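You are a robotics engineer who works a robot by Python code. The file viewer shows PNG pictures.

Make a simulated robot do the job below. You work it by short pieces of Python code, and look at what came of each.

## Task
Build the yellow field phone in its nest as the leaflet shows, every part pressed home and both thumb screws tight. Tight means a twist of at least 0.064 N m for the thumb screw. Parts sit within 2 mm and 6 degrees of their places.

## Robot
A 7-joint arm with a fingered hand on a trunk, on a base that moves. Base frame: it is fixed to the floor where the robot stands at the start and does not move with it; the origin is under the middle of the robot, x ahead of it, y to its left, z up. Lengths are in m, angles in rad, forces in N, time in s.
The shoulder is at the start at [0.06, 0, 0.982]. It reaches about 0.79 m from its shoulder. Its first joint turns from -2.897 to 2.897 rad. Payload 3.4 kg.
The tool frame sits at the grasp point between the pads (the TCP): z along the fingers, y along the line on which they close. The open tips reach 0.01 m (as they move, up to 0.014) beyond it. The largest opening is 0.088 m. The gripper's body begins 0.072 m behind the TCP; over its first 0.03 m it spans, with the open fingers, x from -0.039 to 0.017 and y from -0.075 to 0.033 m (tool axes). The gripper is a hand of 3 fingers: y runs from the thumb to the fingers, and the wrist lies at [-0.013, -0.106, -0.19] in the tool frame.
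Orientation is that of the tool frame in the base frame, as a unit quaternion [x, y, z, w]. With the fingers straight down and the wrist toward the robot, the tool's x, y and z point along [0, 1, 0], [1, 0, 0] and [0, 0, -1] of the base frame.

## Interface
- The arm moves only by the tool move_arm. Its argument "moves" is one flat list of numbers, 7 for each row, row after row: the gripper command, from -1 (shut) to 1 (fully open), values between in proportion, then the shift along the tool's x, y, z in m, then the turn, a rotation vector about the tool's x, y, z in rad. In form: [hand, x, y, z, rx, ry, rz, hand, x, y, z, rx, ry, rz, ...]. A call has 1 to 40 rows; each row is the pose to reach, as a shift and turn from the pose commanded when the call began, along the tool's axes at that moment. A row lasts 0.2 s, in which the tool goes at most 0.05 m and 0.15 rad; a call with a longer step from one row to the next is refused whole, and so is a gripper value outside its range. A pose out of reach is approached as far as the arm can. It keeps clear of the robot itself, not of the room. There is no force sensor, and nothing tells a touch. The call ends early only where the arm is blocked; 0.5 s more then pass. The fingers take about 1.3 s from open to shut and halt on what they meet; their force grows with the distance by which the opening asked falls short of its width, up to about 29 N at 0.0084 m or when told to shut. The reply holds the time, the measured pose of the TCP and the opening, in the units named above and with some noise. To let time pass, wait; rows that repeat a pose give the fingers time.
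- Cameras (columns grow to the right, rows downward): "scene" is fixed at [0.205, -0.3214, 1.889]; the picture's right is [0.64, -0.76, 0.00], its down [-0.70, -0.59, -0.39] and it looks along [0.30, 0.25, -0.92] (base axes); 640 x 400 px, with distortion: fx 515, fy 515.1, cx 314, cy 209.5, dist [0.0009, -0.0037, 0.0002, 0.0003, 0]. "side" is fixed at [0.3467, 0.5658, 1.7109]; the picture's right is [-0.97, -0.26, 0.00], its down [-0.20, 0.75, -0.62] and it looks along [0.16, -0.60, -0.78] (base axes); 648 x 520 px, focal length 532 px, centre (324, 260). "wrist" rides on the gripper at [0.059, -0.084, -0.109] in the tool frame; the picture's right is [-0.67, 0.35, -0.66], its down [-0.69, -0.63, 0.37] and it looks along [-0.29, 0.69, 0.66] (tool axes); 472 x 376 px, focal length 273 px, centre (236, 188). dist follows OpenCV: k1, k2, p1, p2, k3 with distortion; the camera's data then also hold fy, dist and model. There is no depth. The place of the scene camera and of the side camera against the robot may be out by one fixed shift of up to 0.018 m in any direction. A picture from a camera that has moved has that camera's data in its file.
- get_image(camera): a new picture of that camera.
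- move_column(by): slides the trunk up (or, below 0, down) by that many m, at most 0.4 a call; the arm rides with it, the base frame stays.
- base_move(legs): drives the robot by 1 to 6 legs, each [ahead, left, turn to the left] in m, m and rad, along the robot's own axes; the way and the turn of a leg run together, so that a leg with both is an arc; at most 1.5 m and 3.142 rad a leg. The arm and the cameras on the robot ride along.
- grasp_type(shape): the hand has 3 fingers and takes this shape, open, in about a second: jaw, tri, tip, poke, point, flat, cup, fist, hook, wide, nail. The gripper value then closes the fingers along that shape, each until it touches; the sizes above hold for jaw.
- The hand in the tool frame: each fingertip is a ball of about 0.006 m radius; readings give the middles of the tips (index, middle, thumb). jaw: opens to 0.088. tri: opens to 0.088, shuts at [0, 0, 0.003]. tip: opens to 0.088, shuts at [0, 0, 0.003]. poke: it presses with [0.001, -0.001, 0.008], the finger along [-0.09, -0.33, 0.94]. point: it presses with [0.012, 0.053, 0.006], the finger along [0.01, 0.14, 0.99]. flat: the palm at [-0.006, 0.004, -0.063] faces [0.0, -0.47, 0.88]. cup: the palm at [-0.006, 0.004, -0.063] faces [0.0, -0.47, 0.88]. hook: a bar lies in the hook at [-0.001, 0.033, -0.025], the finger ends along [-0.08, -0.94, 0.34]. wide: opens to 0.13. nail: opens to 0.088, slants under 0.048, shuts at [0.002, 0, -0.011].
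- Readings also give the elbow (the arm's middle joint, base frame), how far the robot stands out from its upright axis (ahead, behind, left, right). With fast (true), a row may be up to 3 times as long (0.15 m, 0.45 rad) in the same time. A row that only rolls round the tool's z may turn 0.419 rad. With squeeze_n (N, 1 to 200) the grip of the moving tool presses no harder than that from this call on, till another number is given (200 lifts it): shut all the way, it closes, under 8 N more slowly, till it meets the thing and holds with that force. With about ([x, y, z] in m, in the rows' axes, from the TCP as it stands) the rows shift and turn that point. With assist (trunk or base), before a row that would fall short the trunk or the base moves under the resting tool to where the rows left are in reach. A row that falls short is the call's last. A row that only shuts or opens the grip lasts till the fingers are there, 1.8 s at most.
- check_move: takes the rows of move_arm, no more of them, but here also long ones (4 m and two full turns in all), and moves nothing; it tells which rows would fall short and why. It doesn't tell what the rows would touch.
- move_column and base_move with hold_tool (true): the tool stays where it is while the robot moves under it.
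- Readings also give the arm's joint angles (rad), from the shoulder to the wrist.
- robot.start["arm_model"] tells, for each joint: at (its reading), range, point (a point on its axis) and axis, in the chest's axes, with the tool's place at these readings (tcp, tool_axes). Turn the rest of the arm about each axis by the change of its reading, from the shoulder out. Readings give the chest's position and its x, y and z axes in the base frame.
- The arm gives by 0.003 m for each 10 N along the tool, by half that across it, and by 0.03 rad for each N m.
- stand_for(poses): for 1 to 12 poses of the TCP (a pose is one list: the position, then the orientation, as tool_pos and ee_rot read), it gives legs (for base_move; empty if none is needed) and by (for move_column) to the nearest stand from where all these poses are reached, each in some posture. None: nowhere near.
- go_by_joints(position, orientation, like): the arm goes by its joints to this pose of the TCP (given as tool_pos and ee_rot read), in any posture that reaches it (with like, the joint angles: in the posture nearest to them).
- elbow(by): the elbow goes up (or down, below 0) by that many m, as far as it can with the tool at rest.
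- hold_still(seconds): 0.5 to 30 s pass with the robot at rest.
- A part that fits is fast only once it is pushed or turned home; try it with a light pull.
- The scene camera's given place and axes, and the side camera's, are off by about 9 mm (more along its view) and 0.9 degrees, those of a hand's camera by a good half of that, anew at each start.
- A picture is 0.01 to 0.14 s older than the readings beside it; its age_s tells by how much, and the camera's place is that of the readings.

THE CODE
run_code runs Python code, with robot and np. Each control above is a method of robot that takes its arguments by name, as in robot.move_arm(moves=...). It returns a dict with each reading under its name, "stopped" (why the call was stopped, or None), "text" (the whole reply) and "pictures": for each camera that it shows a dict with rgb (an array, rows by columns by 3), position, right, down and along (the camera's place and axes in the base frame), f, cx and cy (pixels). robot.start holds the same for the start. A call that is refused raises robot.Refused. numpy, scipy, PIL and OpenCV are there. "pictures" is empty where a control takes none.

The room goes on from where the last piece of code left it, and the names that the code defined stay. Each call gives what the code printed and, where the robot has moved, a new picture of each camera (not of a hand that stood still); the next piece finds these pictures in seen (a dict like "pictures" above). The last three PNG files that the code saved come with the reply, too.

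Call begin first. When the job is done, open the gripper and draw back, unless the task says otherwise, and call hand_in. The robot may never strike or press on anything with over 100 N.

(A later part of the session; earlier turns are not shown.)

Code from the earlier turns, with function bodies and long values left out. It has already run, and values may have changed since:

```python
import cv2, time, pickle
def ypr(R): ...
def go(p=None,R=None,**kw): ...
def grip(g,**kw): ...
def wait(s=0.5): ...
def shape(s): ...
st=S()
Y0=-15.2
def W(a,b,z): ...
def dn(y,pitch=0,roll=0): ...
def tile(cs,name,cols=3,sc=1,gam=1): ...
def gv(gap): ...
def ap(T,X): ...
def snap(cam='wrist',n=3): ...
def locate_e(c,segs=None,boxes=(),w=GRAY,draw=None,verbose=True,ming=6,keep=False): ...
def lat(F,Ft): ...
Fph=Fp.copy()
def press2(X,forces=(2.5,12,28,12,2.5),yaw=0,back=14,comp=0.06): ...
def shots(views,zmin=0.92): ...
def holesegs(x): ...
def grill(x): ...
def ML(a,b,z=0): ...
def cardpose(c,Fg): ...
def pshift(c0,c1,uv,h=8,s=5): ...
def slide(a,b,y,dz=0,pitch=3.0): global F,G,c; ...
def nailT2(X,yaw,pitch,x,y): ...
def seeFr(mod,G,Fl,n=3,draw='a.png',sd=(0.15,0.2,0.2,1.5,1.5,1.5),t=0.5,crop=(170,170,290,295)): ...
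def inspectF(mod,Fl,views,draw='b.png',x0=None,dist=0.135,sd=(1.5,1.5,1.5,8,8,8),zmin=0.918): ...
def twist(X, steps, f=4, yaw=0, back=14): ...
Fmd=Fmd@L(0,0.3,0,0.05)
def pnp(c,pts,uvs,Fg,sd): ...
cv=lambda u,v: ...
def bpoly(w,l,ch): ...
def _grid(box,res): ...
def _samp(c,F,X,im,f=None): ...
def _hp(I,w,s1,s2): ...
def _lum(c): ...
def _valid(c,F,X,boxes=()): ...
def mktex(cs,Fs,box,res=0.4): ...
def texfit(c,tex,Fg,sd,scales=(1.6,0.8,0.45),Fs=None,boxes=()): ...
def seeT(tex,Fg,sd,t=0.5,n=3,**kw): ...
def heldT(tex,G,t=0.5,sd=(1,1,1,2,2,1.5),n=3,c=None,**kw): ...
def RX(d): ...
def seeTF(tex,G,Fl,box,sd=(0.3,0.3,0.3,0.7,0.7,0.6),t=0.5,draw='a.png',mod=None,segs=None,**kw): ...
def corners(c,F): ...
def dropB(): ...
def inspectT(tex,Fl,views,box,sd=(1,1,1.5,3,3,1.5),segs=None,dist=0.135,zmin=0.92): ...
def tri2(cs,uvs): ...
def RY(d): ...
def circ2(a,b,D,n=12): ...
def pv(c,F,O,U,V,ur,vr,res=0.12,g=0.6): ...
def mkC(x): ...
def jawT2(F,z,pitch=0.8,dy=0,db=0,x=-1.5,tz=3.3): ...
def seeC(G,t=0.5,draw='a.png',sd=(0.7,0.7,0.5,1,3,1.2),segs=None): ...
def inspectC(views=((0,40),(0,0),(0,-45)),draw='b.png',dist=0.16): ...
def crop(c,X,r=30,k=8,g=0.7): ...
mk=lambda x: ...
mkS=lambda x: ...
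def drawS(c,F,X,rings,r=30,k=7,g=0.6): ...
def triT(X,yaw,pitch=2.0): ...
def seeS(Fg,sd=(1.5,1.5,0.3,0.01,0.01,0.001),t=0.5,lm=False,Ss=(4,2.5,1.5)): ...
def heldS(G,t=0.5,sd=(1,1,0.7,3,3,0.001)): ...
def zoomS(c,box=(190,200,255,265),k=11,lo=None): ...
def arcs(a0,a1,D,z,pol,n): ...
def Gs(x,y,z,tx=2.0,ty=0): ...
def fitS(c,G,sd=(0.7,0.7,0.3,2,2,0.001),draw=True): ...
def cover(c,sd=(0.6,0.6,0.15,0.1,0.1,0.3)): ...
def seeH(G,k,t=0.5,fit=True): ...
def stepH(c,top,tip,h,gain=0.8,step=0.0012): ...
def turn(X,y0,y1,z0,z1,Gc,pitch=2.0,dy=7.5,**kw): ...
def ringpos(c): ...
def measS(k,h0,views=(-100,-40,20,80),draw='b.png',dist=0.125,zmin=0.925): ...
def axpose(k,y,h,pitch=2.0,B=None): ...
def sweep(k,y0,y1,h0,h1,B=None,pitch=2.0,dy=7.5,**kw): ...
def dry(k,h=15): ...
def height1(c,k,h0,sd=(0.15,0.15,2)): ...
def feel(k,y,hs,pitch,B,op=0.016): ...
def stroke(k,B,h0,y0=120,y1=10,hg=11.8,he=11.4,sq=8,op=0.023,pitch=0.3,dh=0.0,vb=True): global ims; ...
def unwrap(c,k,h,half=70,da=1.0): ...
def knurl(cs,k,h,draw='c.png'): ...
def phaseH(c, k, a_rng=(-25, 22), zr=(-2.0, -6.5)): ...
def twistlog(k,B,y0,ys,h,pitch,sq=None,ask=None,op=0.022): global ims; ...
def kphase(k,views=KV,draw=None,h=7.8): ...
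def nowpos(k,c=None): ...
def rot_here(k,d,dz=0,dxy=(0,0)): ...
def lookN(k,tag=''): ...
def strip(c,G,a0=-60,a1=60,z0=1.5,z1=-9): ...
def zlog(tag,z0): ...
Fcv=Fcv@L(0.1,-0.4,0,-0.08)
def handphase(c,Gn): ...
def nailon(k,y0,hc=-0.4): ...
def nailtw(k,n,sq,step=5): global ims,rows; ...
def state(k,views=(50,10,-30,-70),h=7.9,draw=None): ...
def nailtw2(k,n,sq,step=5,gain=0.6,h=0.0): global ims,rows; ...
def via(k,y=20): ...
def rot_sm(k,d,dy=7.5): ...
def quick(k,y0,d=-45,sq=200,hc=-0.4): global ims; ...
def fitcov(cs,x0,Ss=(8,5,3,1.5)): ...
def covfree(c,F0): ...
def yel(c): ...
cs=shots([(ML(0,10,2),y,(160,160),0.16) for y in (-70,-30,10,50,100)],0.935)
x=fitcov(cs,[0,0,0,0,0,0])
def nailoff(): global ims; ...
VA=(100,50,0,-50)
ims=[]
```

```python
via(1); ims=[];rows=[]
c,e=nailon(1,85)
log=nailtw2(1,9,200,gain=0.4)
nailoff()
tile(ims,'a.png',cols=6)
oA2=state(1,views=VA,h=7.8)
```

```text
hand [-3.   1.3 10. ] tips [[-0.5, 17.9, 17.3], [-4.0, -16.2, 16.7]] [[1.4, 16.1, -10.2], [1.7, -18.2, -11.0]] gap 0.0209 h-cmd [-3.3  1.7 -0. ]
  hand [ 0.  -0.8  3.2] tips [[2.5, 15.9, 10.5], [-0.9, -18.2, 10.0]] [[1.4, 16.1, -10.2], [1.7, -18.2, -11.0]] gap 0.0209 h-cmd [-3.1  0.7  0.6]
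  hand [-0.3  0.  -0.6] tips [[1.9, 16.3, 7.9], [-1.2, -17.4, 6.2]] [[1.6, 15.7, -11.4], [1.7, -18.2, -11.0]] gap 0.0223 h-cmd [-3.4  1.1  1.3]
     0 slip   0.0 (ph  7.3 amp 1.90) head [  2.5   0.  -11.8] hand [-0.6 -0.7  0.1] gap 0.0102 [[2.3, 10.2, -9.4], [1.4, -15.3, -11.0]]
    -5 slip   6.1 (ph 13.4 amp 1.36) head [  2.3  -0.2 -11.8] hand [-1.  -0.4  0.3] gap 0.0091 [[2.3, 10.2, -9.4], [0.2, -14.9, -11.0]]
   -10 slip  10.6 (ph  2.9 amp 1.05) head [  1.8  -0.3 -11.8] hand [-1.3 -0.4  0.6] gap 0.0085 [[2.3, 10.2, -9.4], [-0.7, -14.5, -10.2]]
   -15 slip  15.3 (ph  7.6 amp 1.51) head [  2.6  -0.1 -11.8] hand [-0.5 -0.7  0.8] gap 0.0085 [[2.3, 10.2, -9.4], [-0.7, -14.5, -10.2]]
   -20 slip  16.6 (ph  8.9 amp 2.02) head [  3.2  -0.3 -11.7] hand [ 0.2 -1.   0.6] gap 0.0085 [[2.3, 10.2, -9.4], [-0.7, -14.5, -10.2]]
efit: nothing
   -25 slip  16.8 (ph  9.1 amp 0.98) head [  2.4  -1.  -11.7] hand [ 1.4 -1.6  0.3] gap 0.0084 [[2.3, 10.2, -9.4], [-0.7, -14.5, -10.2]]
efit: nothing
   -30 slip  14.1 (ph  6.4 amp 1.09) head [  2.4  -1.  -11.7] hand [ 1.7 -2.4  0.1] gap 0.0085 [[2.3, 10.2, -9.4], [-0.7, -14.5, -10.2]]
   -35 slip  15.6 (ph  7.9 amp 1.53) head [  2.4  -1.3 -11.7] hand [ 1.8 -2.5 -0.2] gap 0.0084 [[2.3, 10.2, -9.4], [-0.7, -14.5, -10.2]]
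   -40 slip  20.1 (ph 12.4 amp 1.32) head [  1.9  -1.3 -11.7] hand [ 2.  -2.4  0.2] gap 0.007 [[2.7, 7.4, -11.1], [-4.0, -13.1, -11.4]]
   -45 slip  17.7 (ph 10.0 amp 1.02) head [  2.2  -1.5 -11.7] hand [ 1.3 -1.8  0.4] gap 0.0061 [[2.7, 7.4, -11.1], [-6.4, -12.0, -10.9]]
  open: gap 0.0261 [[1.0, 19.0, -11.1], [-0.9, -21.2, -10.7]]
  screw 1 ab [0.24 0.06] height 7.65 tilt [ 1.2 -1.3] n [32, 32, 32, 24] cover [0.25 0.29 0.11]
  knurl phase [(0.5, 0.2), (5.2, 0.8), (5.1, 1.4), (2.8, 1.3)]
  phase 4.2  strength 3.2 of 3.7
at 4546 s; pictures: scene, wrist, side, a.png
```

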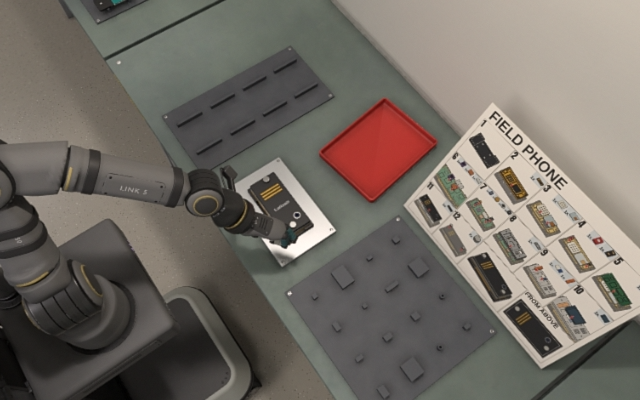

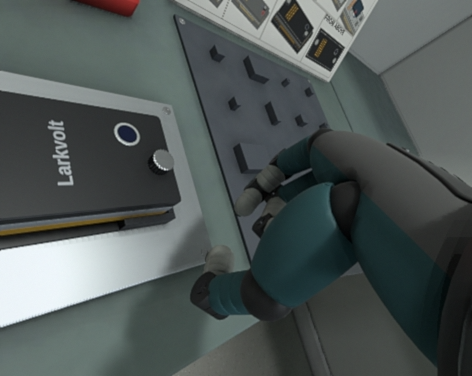

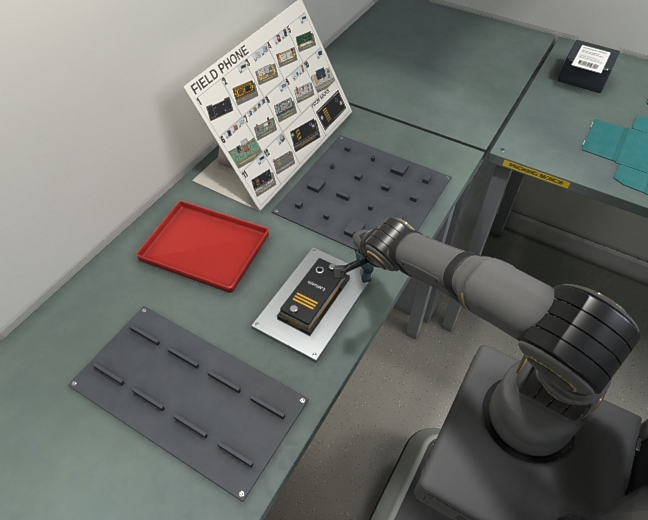

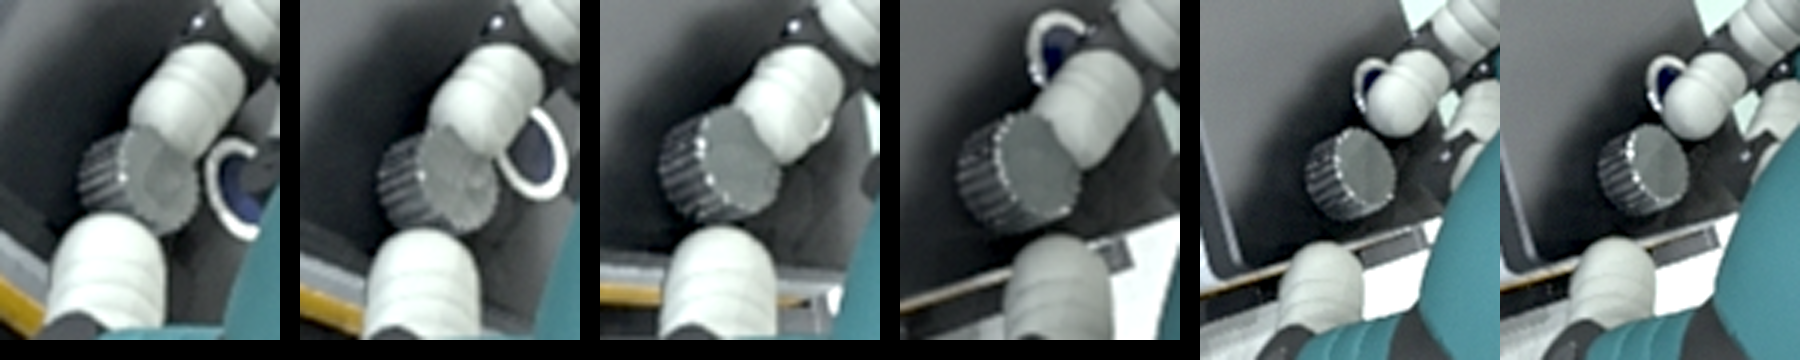

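```python
via(1); ims=[];rows=[]
c,e=nailon(1,55,hc=0.0)
grip(-1,squeeze_n=200); wait(0.5); c,e=nowpos(1); ims.append(zoomS(c,box=(195,185,265,270),k=4))
if c['tips'][2][1]>-0.014:
    log=nailtw2(1,9,200,gain=0.4,h=0.2)
nailoff()
tile(ims,'a.png',cols=7)
oA3=state(1,views=VA,h=7.8)
```

```text
hand [-3.9  0.8 10.2] tips [[6.5, 13.9, 18.0], [-12.9, -12.6, 17.3]] [[1.5, 16.1, -10.5], [2.0, -16.8, -11.4]] gap 0.0208 h-cmd [-3.8  1.3  0.2]
  hand [-0.7  0.3  2.1] tips [[9.2, 13.5, 9.2], [-9.7, -13.1, 9.2]] [[1.9, 15.8, -9.9], [2.0, -16.8, -11.4]] gap 0.0208 h-cmd [-4.1  1.7 -0.2]
  hand [-0.1  0.1  0. ] tips [[9.8, 13.3, 7.1], [-8.6, -12.8, 8.8]] [[1.9, 15.8, -9.9], [2.0, -16.0, -13.0]] gap 0.0209 h-cmd [-4.1  1.5  0.6]
  hand [-0.2  0.3  0.2] tips [[4.9, 8.5, 7.0], [-5.2, -9.9, 9.0]] [[3.0, 9.0, -9.9], [0.6, -11.8, -12.8]] gap 0.008 h-cmd [-4.5  1.3  0.8]
     0 slip   0.0 (ph 10.4 amp 1.95) head [  2.3  -0.8 -11.8] hand [-0.6  0.5  0.3] gap 0.0079 [[3.0, 9.0, -9.9], [0.6, -11.8, -12.8]]
    -5 slip   3.7 (ph 14.1 amp 1.76) head [  1.8  -0.9 -11.8] hand [-0.2  0.7  0.1] gap 0.0078 [[3.0, 9.0, -9.9], [-0.2, -12.7, -11.9]]
   -10 slip   7.8 (ph  3.3 amp 1.61) head [  1.4  -0.9 -11.8] hand [-0.7  0.1  0.7] gap 0.0073 [[3.0, 9.0, -9.9], [-0.2, -12.7, -11.9]]
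   -15 slip  14.0 (ph  9.4 amp 1.49) head [  2.6  -1.  -11.7] hand [0.  0.1 1. ] gap 0.0072 [[3.0, 9.0, -9.9], [-0.2, -12.7, -11.9]]
   -20 slip  17.7 (ph 13.2 amp 1.66) head [  2.6  -1.  -11.7] hand [0.  0.1 0.8] gap 0.0072 [[3.0, 9.0, -9.9], [-0.2, -12.7, -11.9]]
   -25 slip  23.6 (ph  4.0 amp 1.48) head [  3.3  -1.1 -11.6] hand [ 0.2 -0.1  0.8] gap 0.0067 [[3.0, 9.0, -9.9], [-0.2, -12.7, -11.9]]
efit: nothing
   -30 slip  26.1 (ph  6.5 amp 2.23) head [  2.4  -1.  -11.7] hand [ 0.8 -1.   0.2] gap 0.0062 [[3.0, 9.0, -9.9], [0.7, -11.8, -12.5]]
efit: nothing
   -35 slip  31.9 (ph 12.3 amp 1.84) head [  2.4  -1.  -11.7] hand [ 0.6 -1.1  0.1] gap 0.0062 [[3.1, 7.2, -10.1], [0.1, -11.9, -12.1]]
   -40 slip  33.8 (ph 14.3 amp 1.68) head [  2.2  -1.1 -11.7] hand [ 0.8 -1.5  0.1] gap 0.0062 [[3.4, 9.5, -10.4], [0.1, -11.9, -12.1]]
efit: nothing
   -45 slip  36.5 (ph  1.9 amp 1.49) head [  2.4  -1.  -11.7] hand [ 0.7 -1.9  0.4] gap 0.0061 [[3.1, 7.9, -9.9], [0.1, -11.9, -12.1]]
  open: gap 0.0257 [[1.0, 18.0, -11.8], [0.4, -19.4, -11.2]]
  screw 1 ab [0.08 0.1 ] height 7.72 tilt [ 1.  -1.5] n [24, 32, 32, 32] cover [-0.05  0.31 -0.02]
  knurl phase [(2.2, 0.9), (3.4, 1.0), (5.3, 1.4), (3.7, 1.4)]
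  phase 3.8  strength 4.3 of 4.8
at 4590 s; pictures: scene, wrist, side
```

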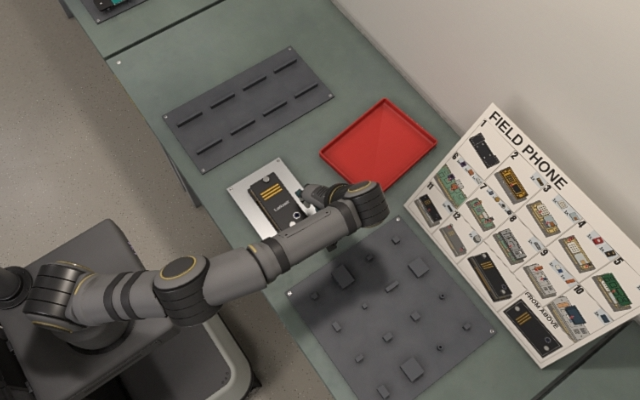

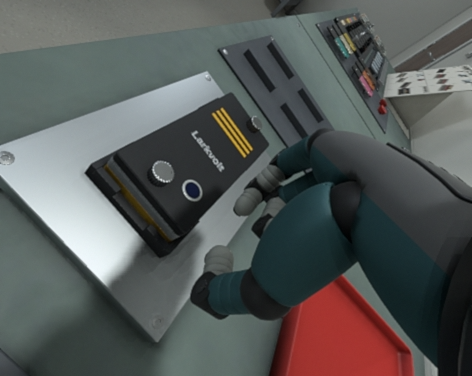

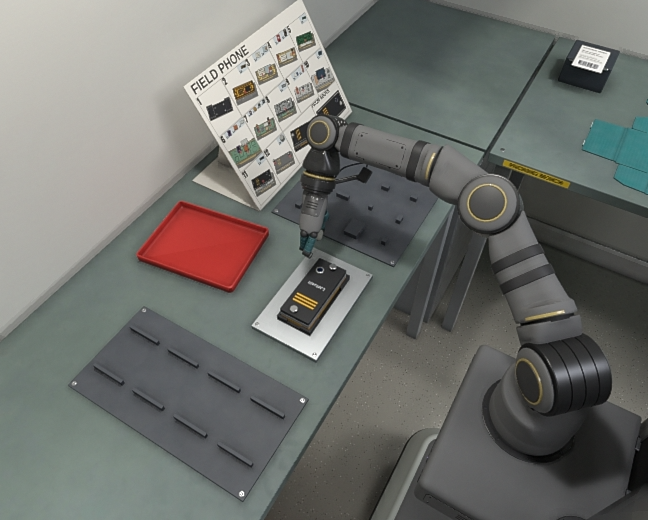

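```python
via(1); ims=[];rows=[]
c,e=nailon(1,55,hc=0.0)
grip(-1,squeeze_n=200); wait(1.5); c,e=nowpos(1); ims.append(zoomS(c,box=(195,185,265,270),k=4))
if c['tips'][2][1]>-0.014:
    rot_sm(1,-37); c,e=nowpos(1); ims.append(zoomS(c,box=(195,185,265,270),k=4))
    grip(-1,squeeze_n=15); wait(0.5); c,e=nowpos(1); ims.append(zoomS(c,box=(195,185,265,270),k=4))
    grip(-1,squeeze_n=5); wait(0.5); c,e=nowpos(1); ims.append(zoomS(c,box=(195,185,265,270),k=4))
grip(gv(0.024),squeeze_n=200); wait(1.0); c,e=nowpos(1); ims.append(zoomS(c,box=(180,170,280,290),k=3))
tile(ims,'a.png',cols=7)
```

```text
  hand [-3.6  1.1 10.5] tips [[7.0, 14.4, 16.8], [-12.3, -12.7, 17.6]] [[1.4, 16.2, -9.1], [1.6, -17.0, -11.4]] gap 0.0209 h-cmd [-3.9  1.7  0.4]
  hand [-0.2  0.1  2.2] tips [[10.4, 13.4, 8.5], [-9.0, -13.6, 9.4]] [[1.4, 16.2, -9.1], [1.6, -17.0, -11.4]] gap 0.0209 h-cmd [-3.7  1.8  0.2]
  hand [-0.8  0.   0.4] tips [[9.8, 13.3, 6.6], [-9.6, -13.8, 7.6]] [[1.4, 16.2, -9.1], [1.6, -17.0, -11.4]] gap 0.0209 h-cmd [-4.4  1.8  1.3]
  hand [-0.1  0.5  0.2] tips [[5.4, 8.9, 6.6], [-6.9, -10.1, 8.2]] [[2.8, 9.3, -9.6], [1.9, -13.2, -12.1]] gap 0.0066 h-cmd [-3.7  2.1  1.1]
  hand [-1.1  3.5  0.3] tips [[7.5, 8.2, 8.0], [-9.3, -5.9, 8.0]] [[4.1, 9.0, -10.8], [-4.0, -11.3, -11.8]] gap 0.005 h-cmd [-4.5  4.8  1.2]
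  hand [-1.   1.6  0.5] tips [[6.1, 8.1, 7.3], [-12.2, 0.3, 8.5]] [[6.4, 8.1, -10.0], [4.6, -11.7, -12.0]] gap 0.0071 h-cmd [-4.6  2.9  1.4]
  hand [-1.6  4.5 -0.4] tips [[7.1, 8.1, 7.4], [-12.7, 3.8, 7.8]] [[3.2, 8.7, -10.9], [5.1, -11.4, -12.2]] gap 0.0084 h-cmd [-4.6  5.9  0.6]
  hand [-1.4 -0.1  0.4] tips [[16.8, 5.5, 8.4], [-19.5, -7.3, 8.5]] [[2.3, 18.4, -10.7], [1.0, -20.0, -12.5]] gap 0.0259 h-cmd [-5.   1.   1.3]
at 4612 s; pictures: scene, wrist, side
```

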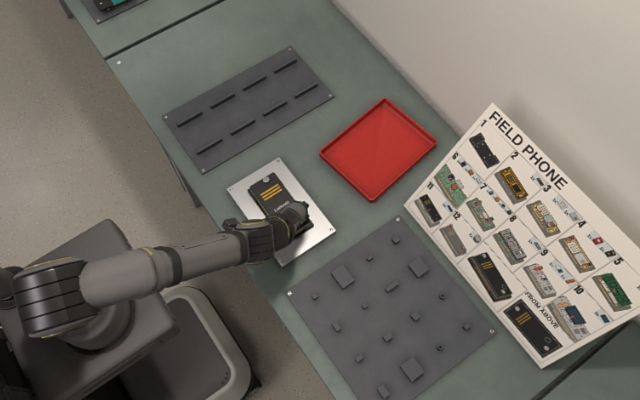

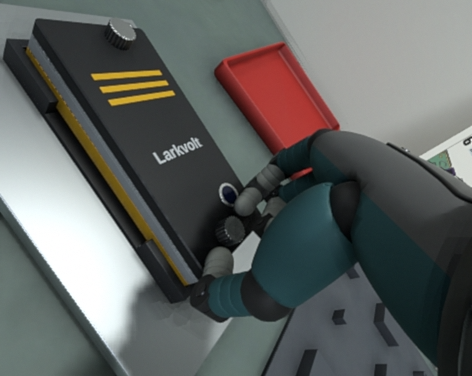

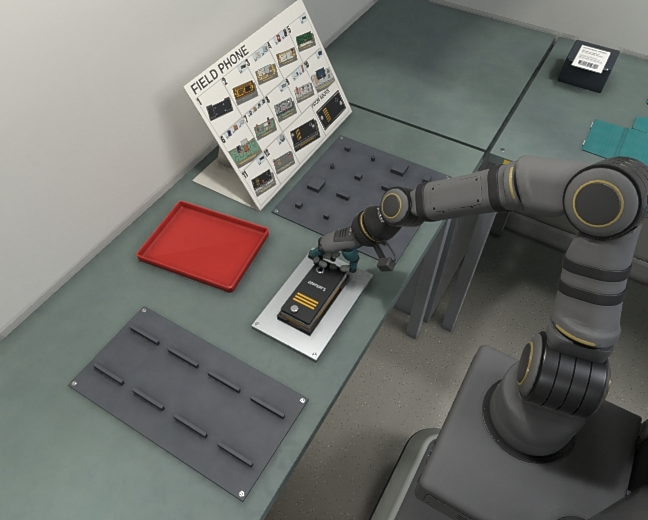

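```python
tile(ims,'a.png',cols=5)
go(st.p+[0,0,0.003],step=0.0015); go(st.p+[0,0,0.006],step=0.002); go(st.p+[0,0,0.012],step=0.006)
oA4=state(1,views=VA,h=7.8)
```

```text
screw 1 ab [ 0.17 -0.04] height 7.70 tilt [ 1.3 -1.4] n [23, 32, 32, 32] cover [-0.31 -0.19  0.08]
  knurl phase [(2.7, 0.6), (2.8, 1.4), (4.7, 1.3), (4.6, 1.6)]
  phase 3.9  strength 4.5 of 4.8
at 4628 s; pictures: scene, wrist, side, a.png
```

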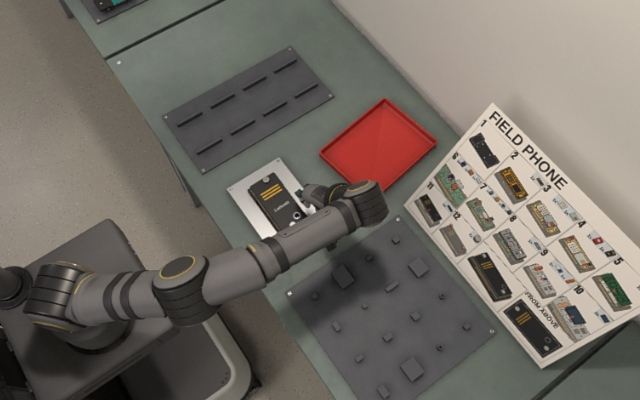

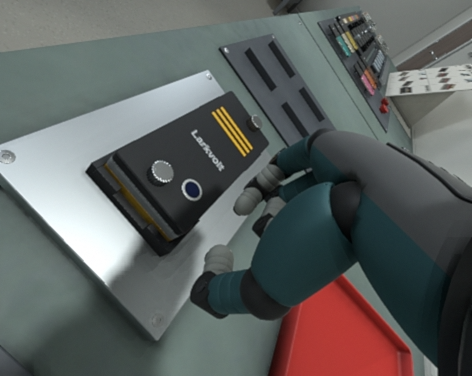

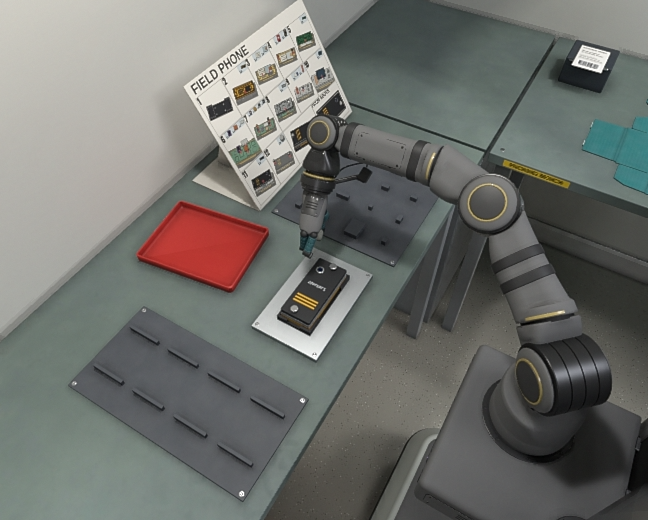

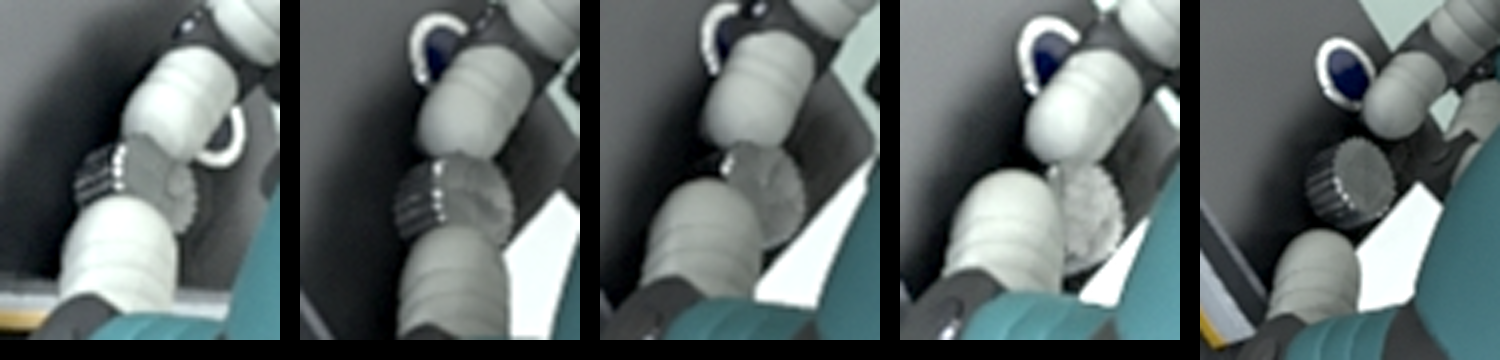

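```python
import os,glob,time
fs=sorted(glob.glob('*'),key=os.path.getmtime); print(os.getcwd(),[(f,os.path.getsize(f)//1000) for f in fs])
g=globals()
print([k for k in g if any(s in k.lower() for s in ('sim','bat','ant','leaf','rec','mid','fmd','flc'))])
print(lat(Fmd,Fph).round(2),lat(Fcv,Fmd).round(2))
```

```text
/workdir/runs/start0 [('now.json', 0), ('printed.txt', 0), ('lib.py', 3), ('lib2.py', 0), ('lib3.py', 1), ('lib4.py', 0), ('lib5.py', 1), ('lib6.py', 4), ('lib7.py', 4), ('lib8.py', 1), ('lib9.py', 1), ('lib10.py', 0), ('lib11.py', 3), ('lib12.py', 1), ('lib13.py', 1), ('lib14.py', 1), ('lib15.py', 0), ('lib16.py', 1), ('lib18.py', 1), ('lib19.py', 0), ('lib20.py', 2), ('lib21.py', 4), ('lib22.py', 1), ('lib23.py', 1), ('lib24.py', 0), ('cw.png', 159), ('bw.png', 192), ('aw.png', 179), ('t.png', 97), ('c.png', 191), ('b.png', 861), ('a.png', 435), ('pics', 380)]
['rect', 'leafview', 'rectpoly', 'correct', 'recal', 'rec', 'midsegs', 'MID', 'ZMID', 'MID2', 'Fmd', 'Flc', 'FmdL']
[-0.03  0.76 23.09  0.    0.   -0.17] [-0.25 -0.4   1.7   0.    0.    0.03]
at 4628 s; pictures: none, as the robot has not moved
```

```python
names=['csM','csF','csA','csC','csB','cS0','c0','c1','c2','c3','c5','c6','c7','c8','c9','c10','c_','ref','e0','s1']
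ims=[]
for n in names:
    v=g[n]; c=v[0] if isinstance(v,list) else v
    if 'rgb' not in c: continue
    im=cv2.resize(np.clip(c['rgb'],0,255).astype(np.uint8),(354,282)); cv2.putText(im,n,(5,20),0,0.7,(255,0,255),2); ims.append(im)
tile(ims,'a.png',cols=5)
for n in ['Flb','Flb2','Fz','Fz2','F3','Fh','Fvs','FlM','FM0']:
    v=g[n]
    try: print(n,np.round(v[:3,3]*1e3,1),lat(v,Fmd).round(1))
    except Exception as e_: print(n,type(v))
```

```text
Flb [0.  3.2 9.2] [-481.6 -140.6 -883.1  -10.9   -1.5   15.6]
Flb2 [ 0.   3.8 10.7] [-481.8 -140.1 -881.5  -13.9   -1.9   15.6]
Fz <class 'list'>
Fz2 <class 'list'>
F3 [513.9  50.7 899.9] [ 0.3 44.   7.7 -0.4 -7.4  0.1]
Fh [514.1  50.  899.9] [ 0.6 43.5  7.6  0.2 -0.9 -0.1]
Fvs <class 'list'>
FlM [ 0.  0. 24.] [-480.8 -143.7 -868.3    0.     0.    15.7]
FM0 [704.1 232.1 880.2] [134.3 270.1 -12.1  -0.    0.    0.2]
at 4628 s; pictures: a.png
```

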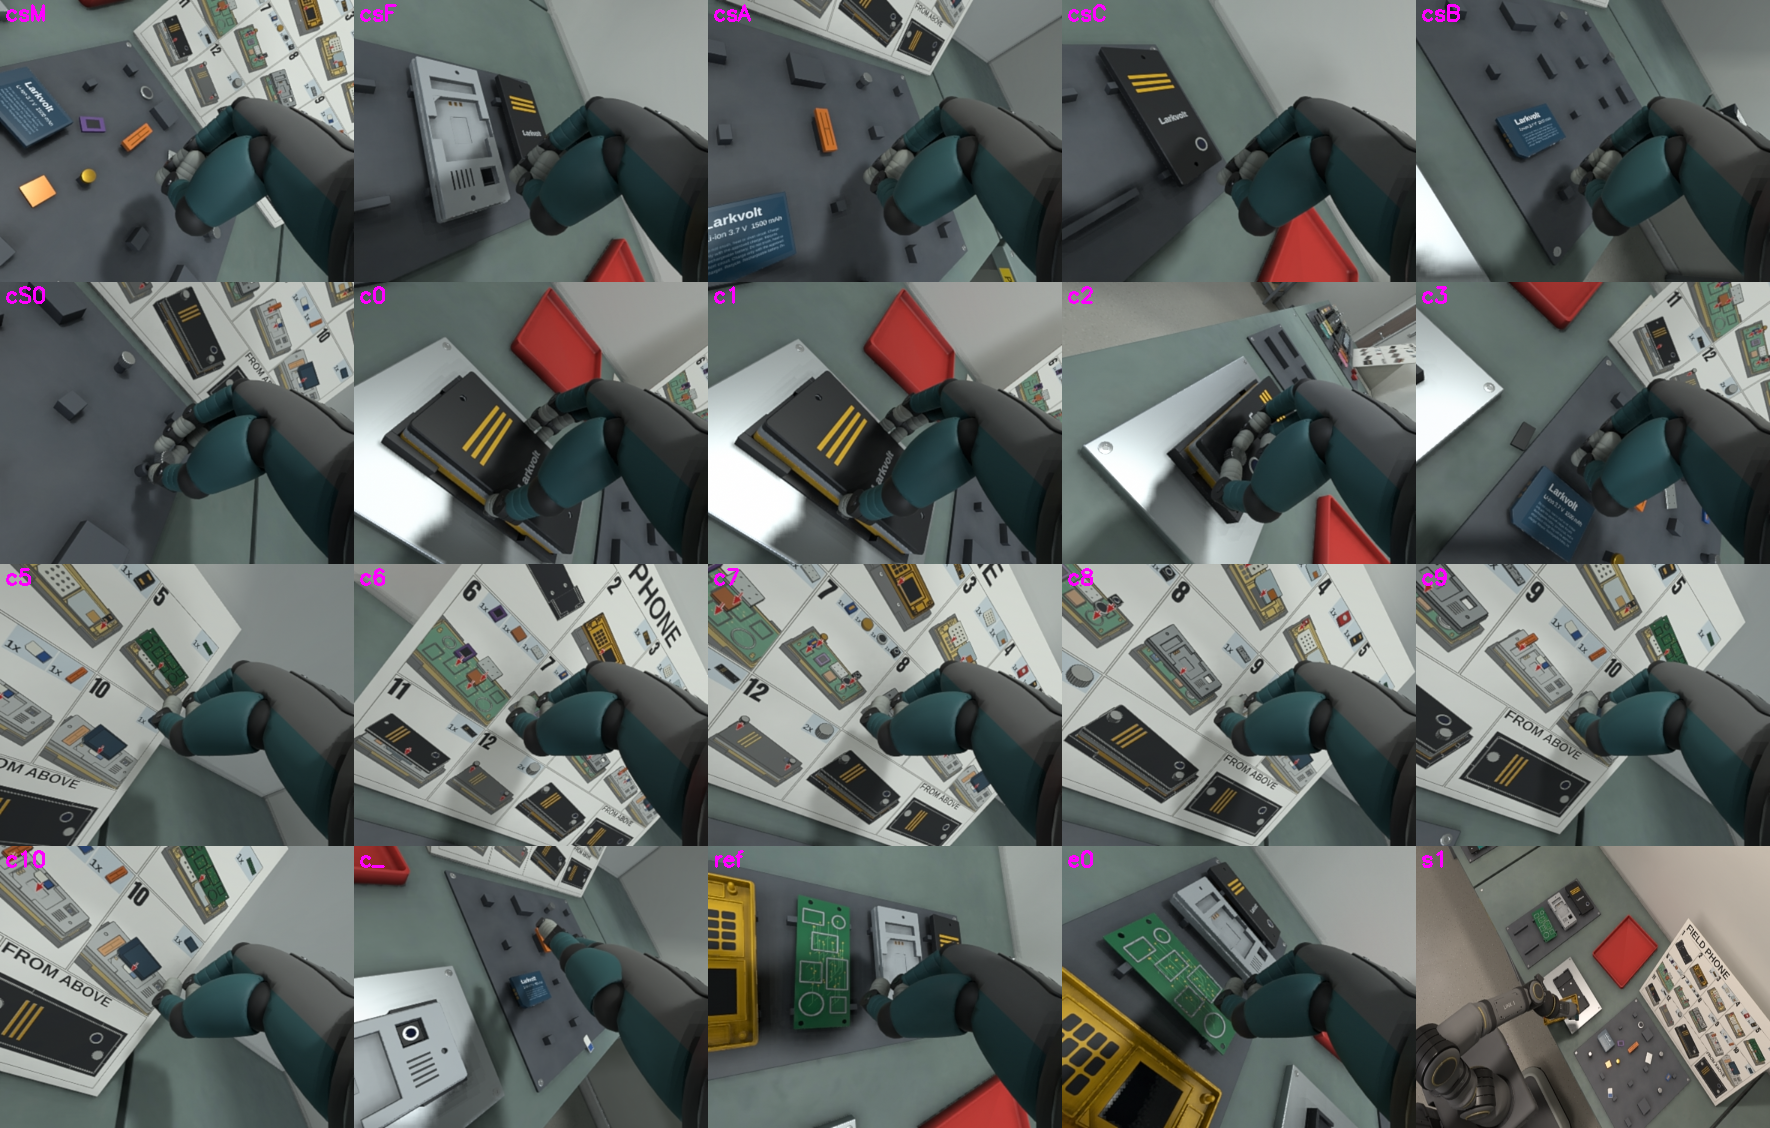

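```python
go(np.r_[st.p[:2],0.935],step=0.008); X=ap(Fcv,np.array([0,5,0])/1e3); go(np.r_[X[:2],0.94],dn(35)); shape('poke')
out=press2(X,forces=(2.5,10,18,2.5),yaw=35,back=22,comp=0)
go(np.r_[st.p[:2],0.945],step=0.008); shape('nail'); grip(gv(0.024),squeeze_n=200)
cs=shots([(ML(0,0,2),y,(160,160),0.17) for y in (100,50,10,-30,-70)],0.935)
for c in cs: locate_e(c,boxes=[(Fph,70,150,0,30)],verbose=False)
x=fitcov(cs,[0,0,0,0,0,0])
tile([zoomS(c,box=(20,40,320,280),k=2) for c in cs],'a.png',cols=3)
cs2=inspectC()
```

```text
fitpart: nothing seen
fitpart: nothing seen
  tip [ 0.14  5.79 25.88] force 6.2 [ 2.3 -0.4  1.2]
fitpart: nothing seen
  tip [ 0.08  5.5  26.07] force 14.3 [ 2.8 -0.1  2.4]
  tip [-0.24  5.1  25.92] force 21.8 [ 2.3 -0.9  1.9]
  tip [ 1.14  4.91 27.7 ] force 12.2 [0.6 6.6 3.8]
  x [ 0.07 -0.1   0.25  0.09 -0.04  0.13] [(150, 0.6), (155, 0.19), (154, 0.18), (154, 0.14), (152, 0.07)]
   [-0.05 -0.33 -0.4   0.21  0.19  0.24] [154.     0.08]
   [ 0.17 -0.64 -0.44  0.03  0.1   0.16] [154.     0.13]
   [ 0.47 -0.8  -0.46 -0.25  0.18 -0.04] [154.     0.18]
  mean [ 0.2  -0.59 -0.43 -0.01  0.15  0.12]
at 4673 s; pictures: scene, wrist, side, a.png, b.png
```

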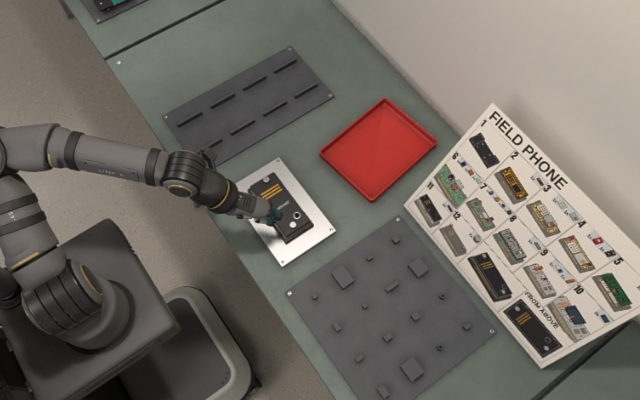

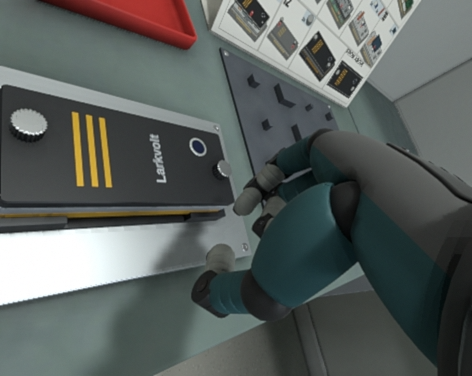

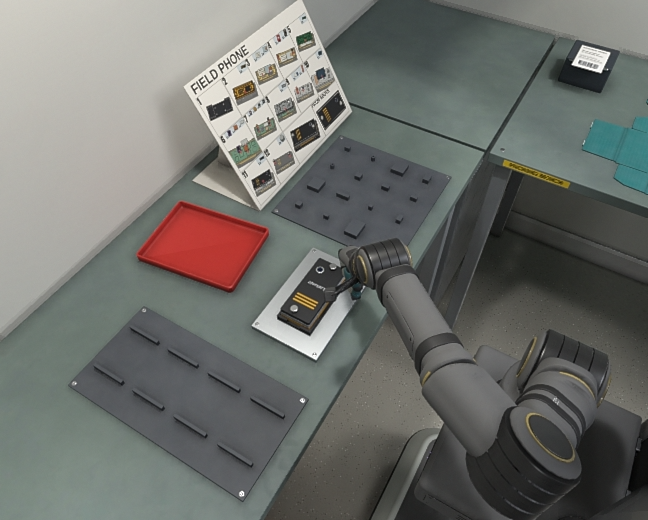

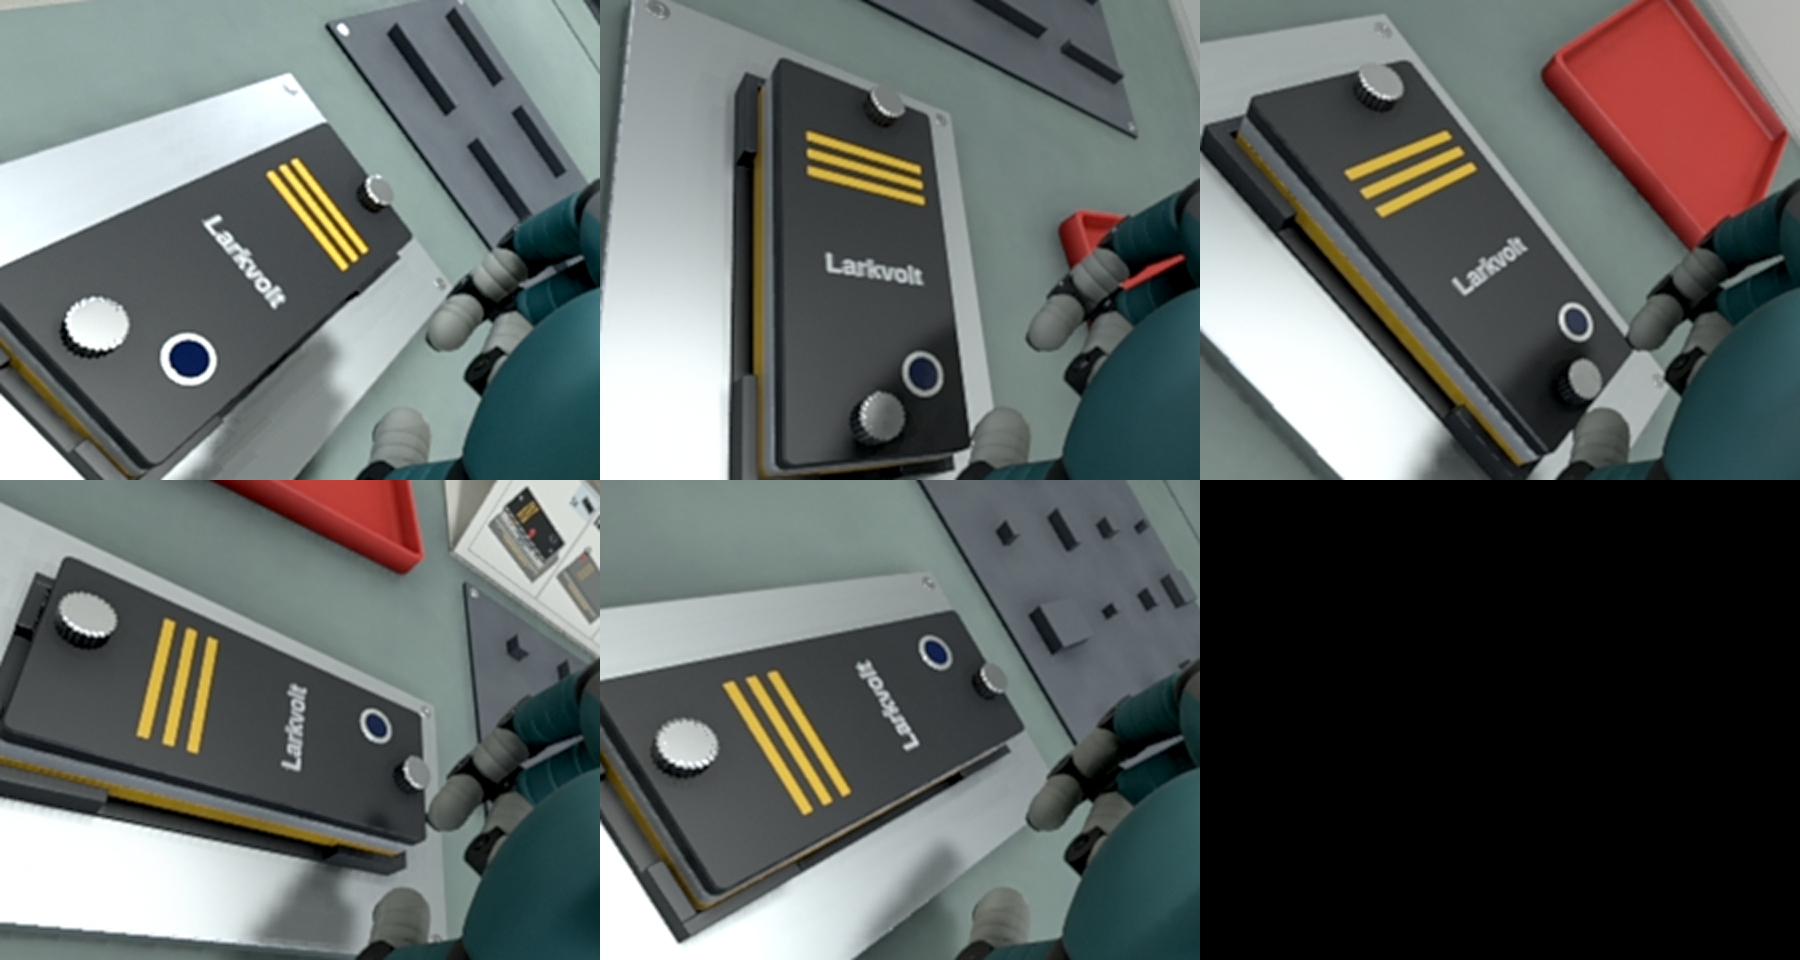

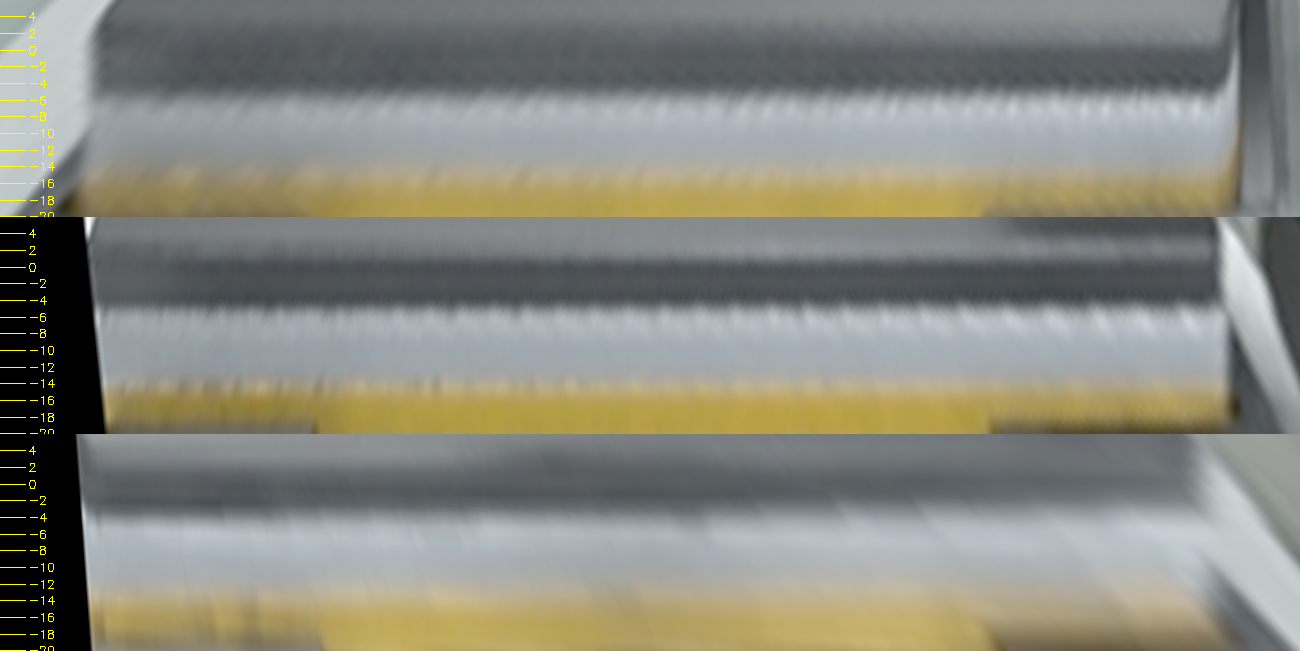

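```python
oB=state(0,views=(100,50,-10,-70))
oA=state(1,views=VA,h=7.8)
go(np.r_[st.p[:2],0.99],step=0.015)
go(np.r_[st.p[:2],0.99],dn(30))
shape('jaw'); grip(1,squeeze_n=200)
go(np.r_[Fcv[:2,3]+W(-0.07,0,0)[:2],1.06],dn(20)); wait(1.0)
print(st.p.round(3),st.last['finger_gap'])
c=robot.get_image(camera='scene')['pictures']['scene']; s=robot.get_image(camera='side')['pictures']['side']
tile([cv2.resize(np.asarray(c['rgb'])[20:400,140:600].astype(np.uint8),(920,760),interpolation=cv2.INTER_CUBIC),cv2.resize(np.asarray(s['rgb'])[120:500,40:500].astype(np.uint8),(920,760),interpolation=cv2.INTER_CUBIC)],'a.png',cols=2)
```

```text
screw 0 ab [-0.01 -0.15] height 7.94 tilt [-0.5 -1. ] n [32, 32, 24, 20] cover [ 0.31 -0.08  0.05]
  knurl phase [(12.7, 1.0), (10.4, 1.1), (10.9, 1.3), (8.3, 1.3)]
  phase 10.4  strength 3.8 of 4.7
  screw 1 ab [ 0.17 -0.03] height 7.76 tilt [ 1.4 -1.2] n [32, 32, 32, 24] cover [-0.01 -0.18  0.09]
  knurl phase [(0.7, 0.1), (3.8, 1.0), (6.1, 1.4), (3.6, 1.5)]
  phase 4.4  strength 3.4 of 4.0
[0.434 0.026 1.06 ] 0.0852
at 4704 s; pictures: scene, wrist, side, a.png
```

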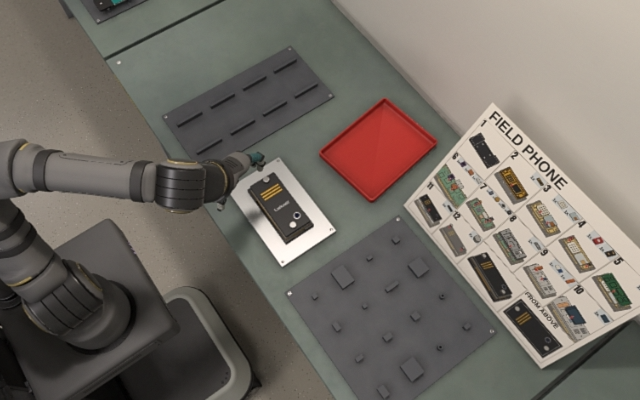

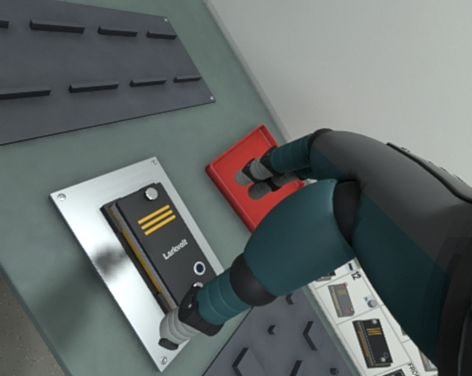

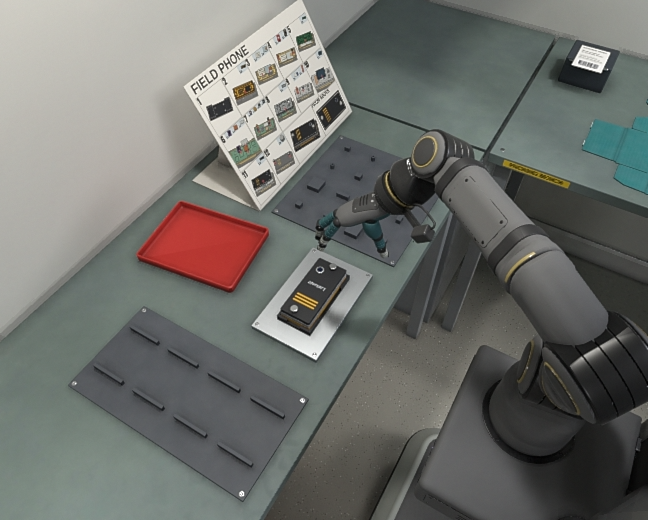

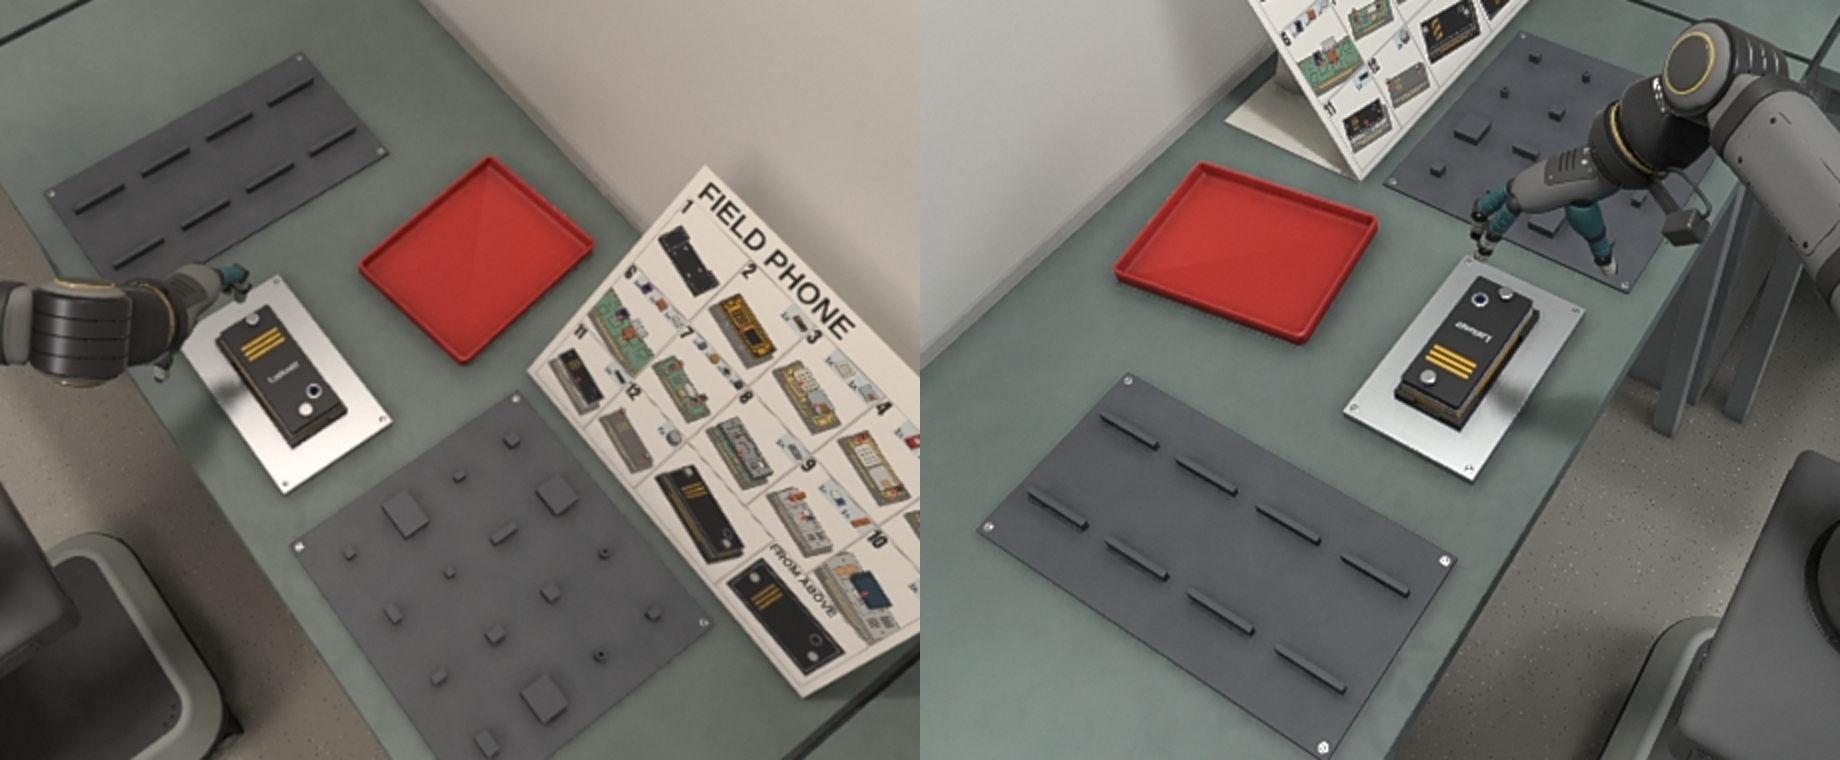

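Request:
hand_in()

```text
Handed in.
```

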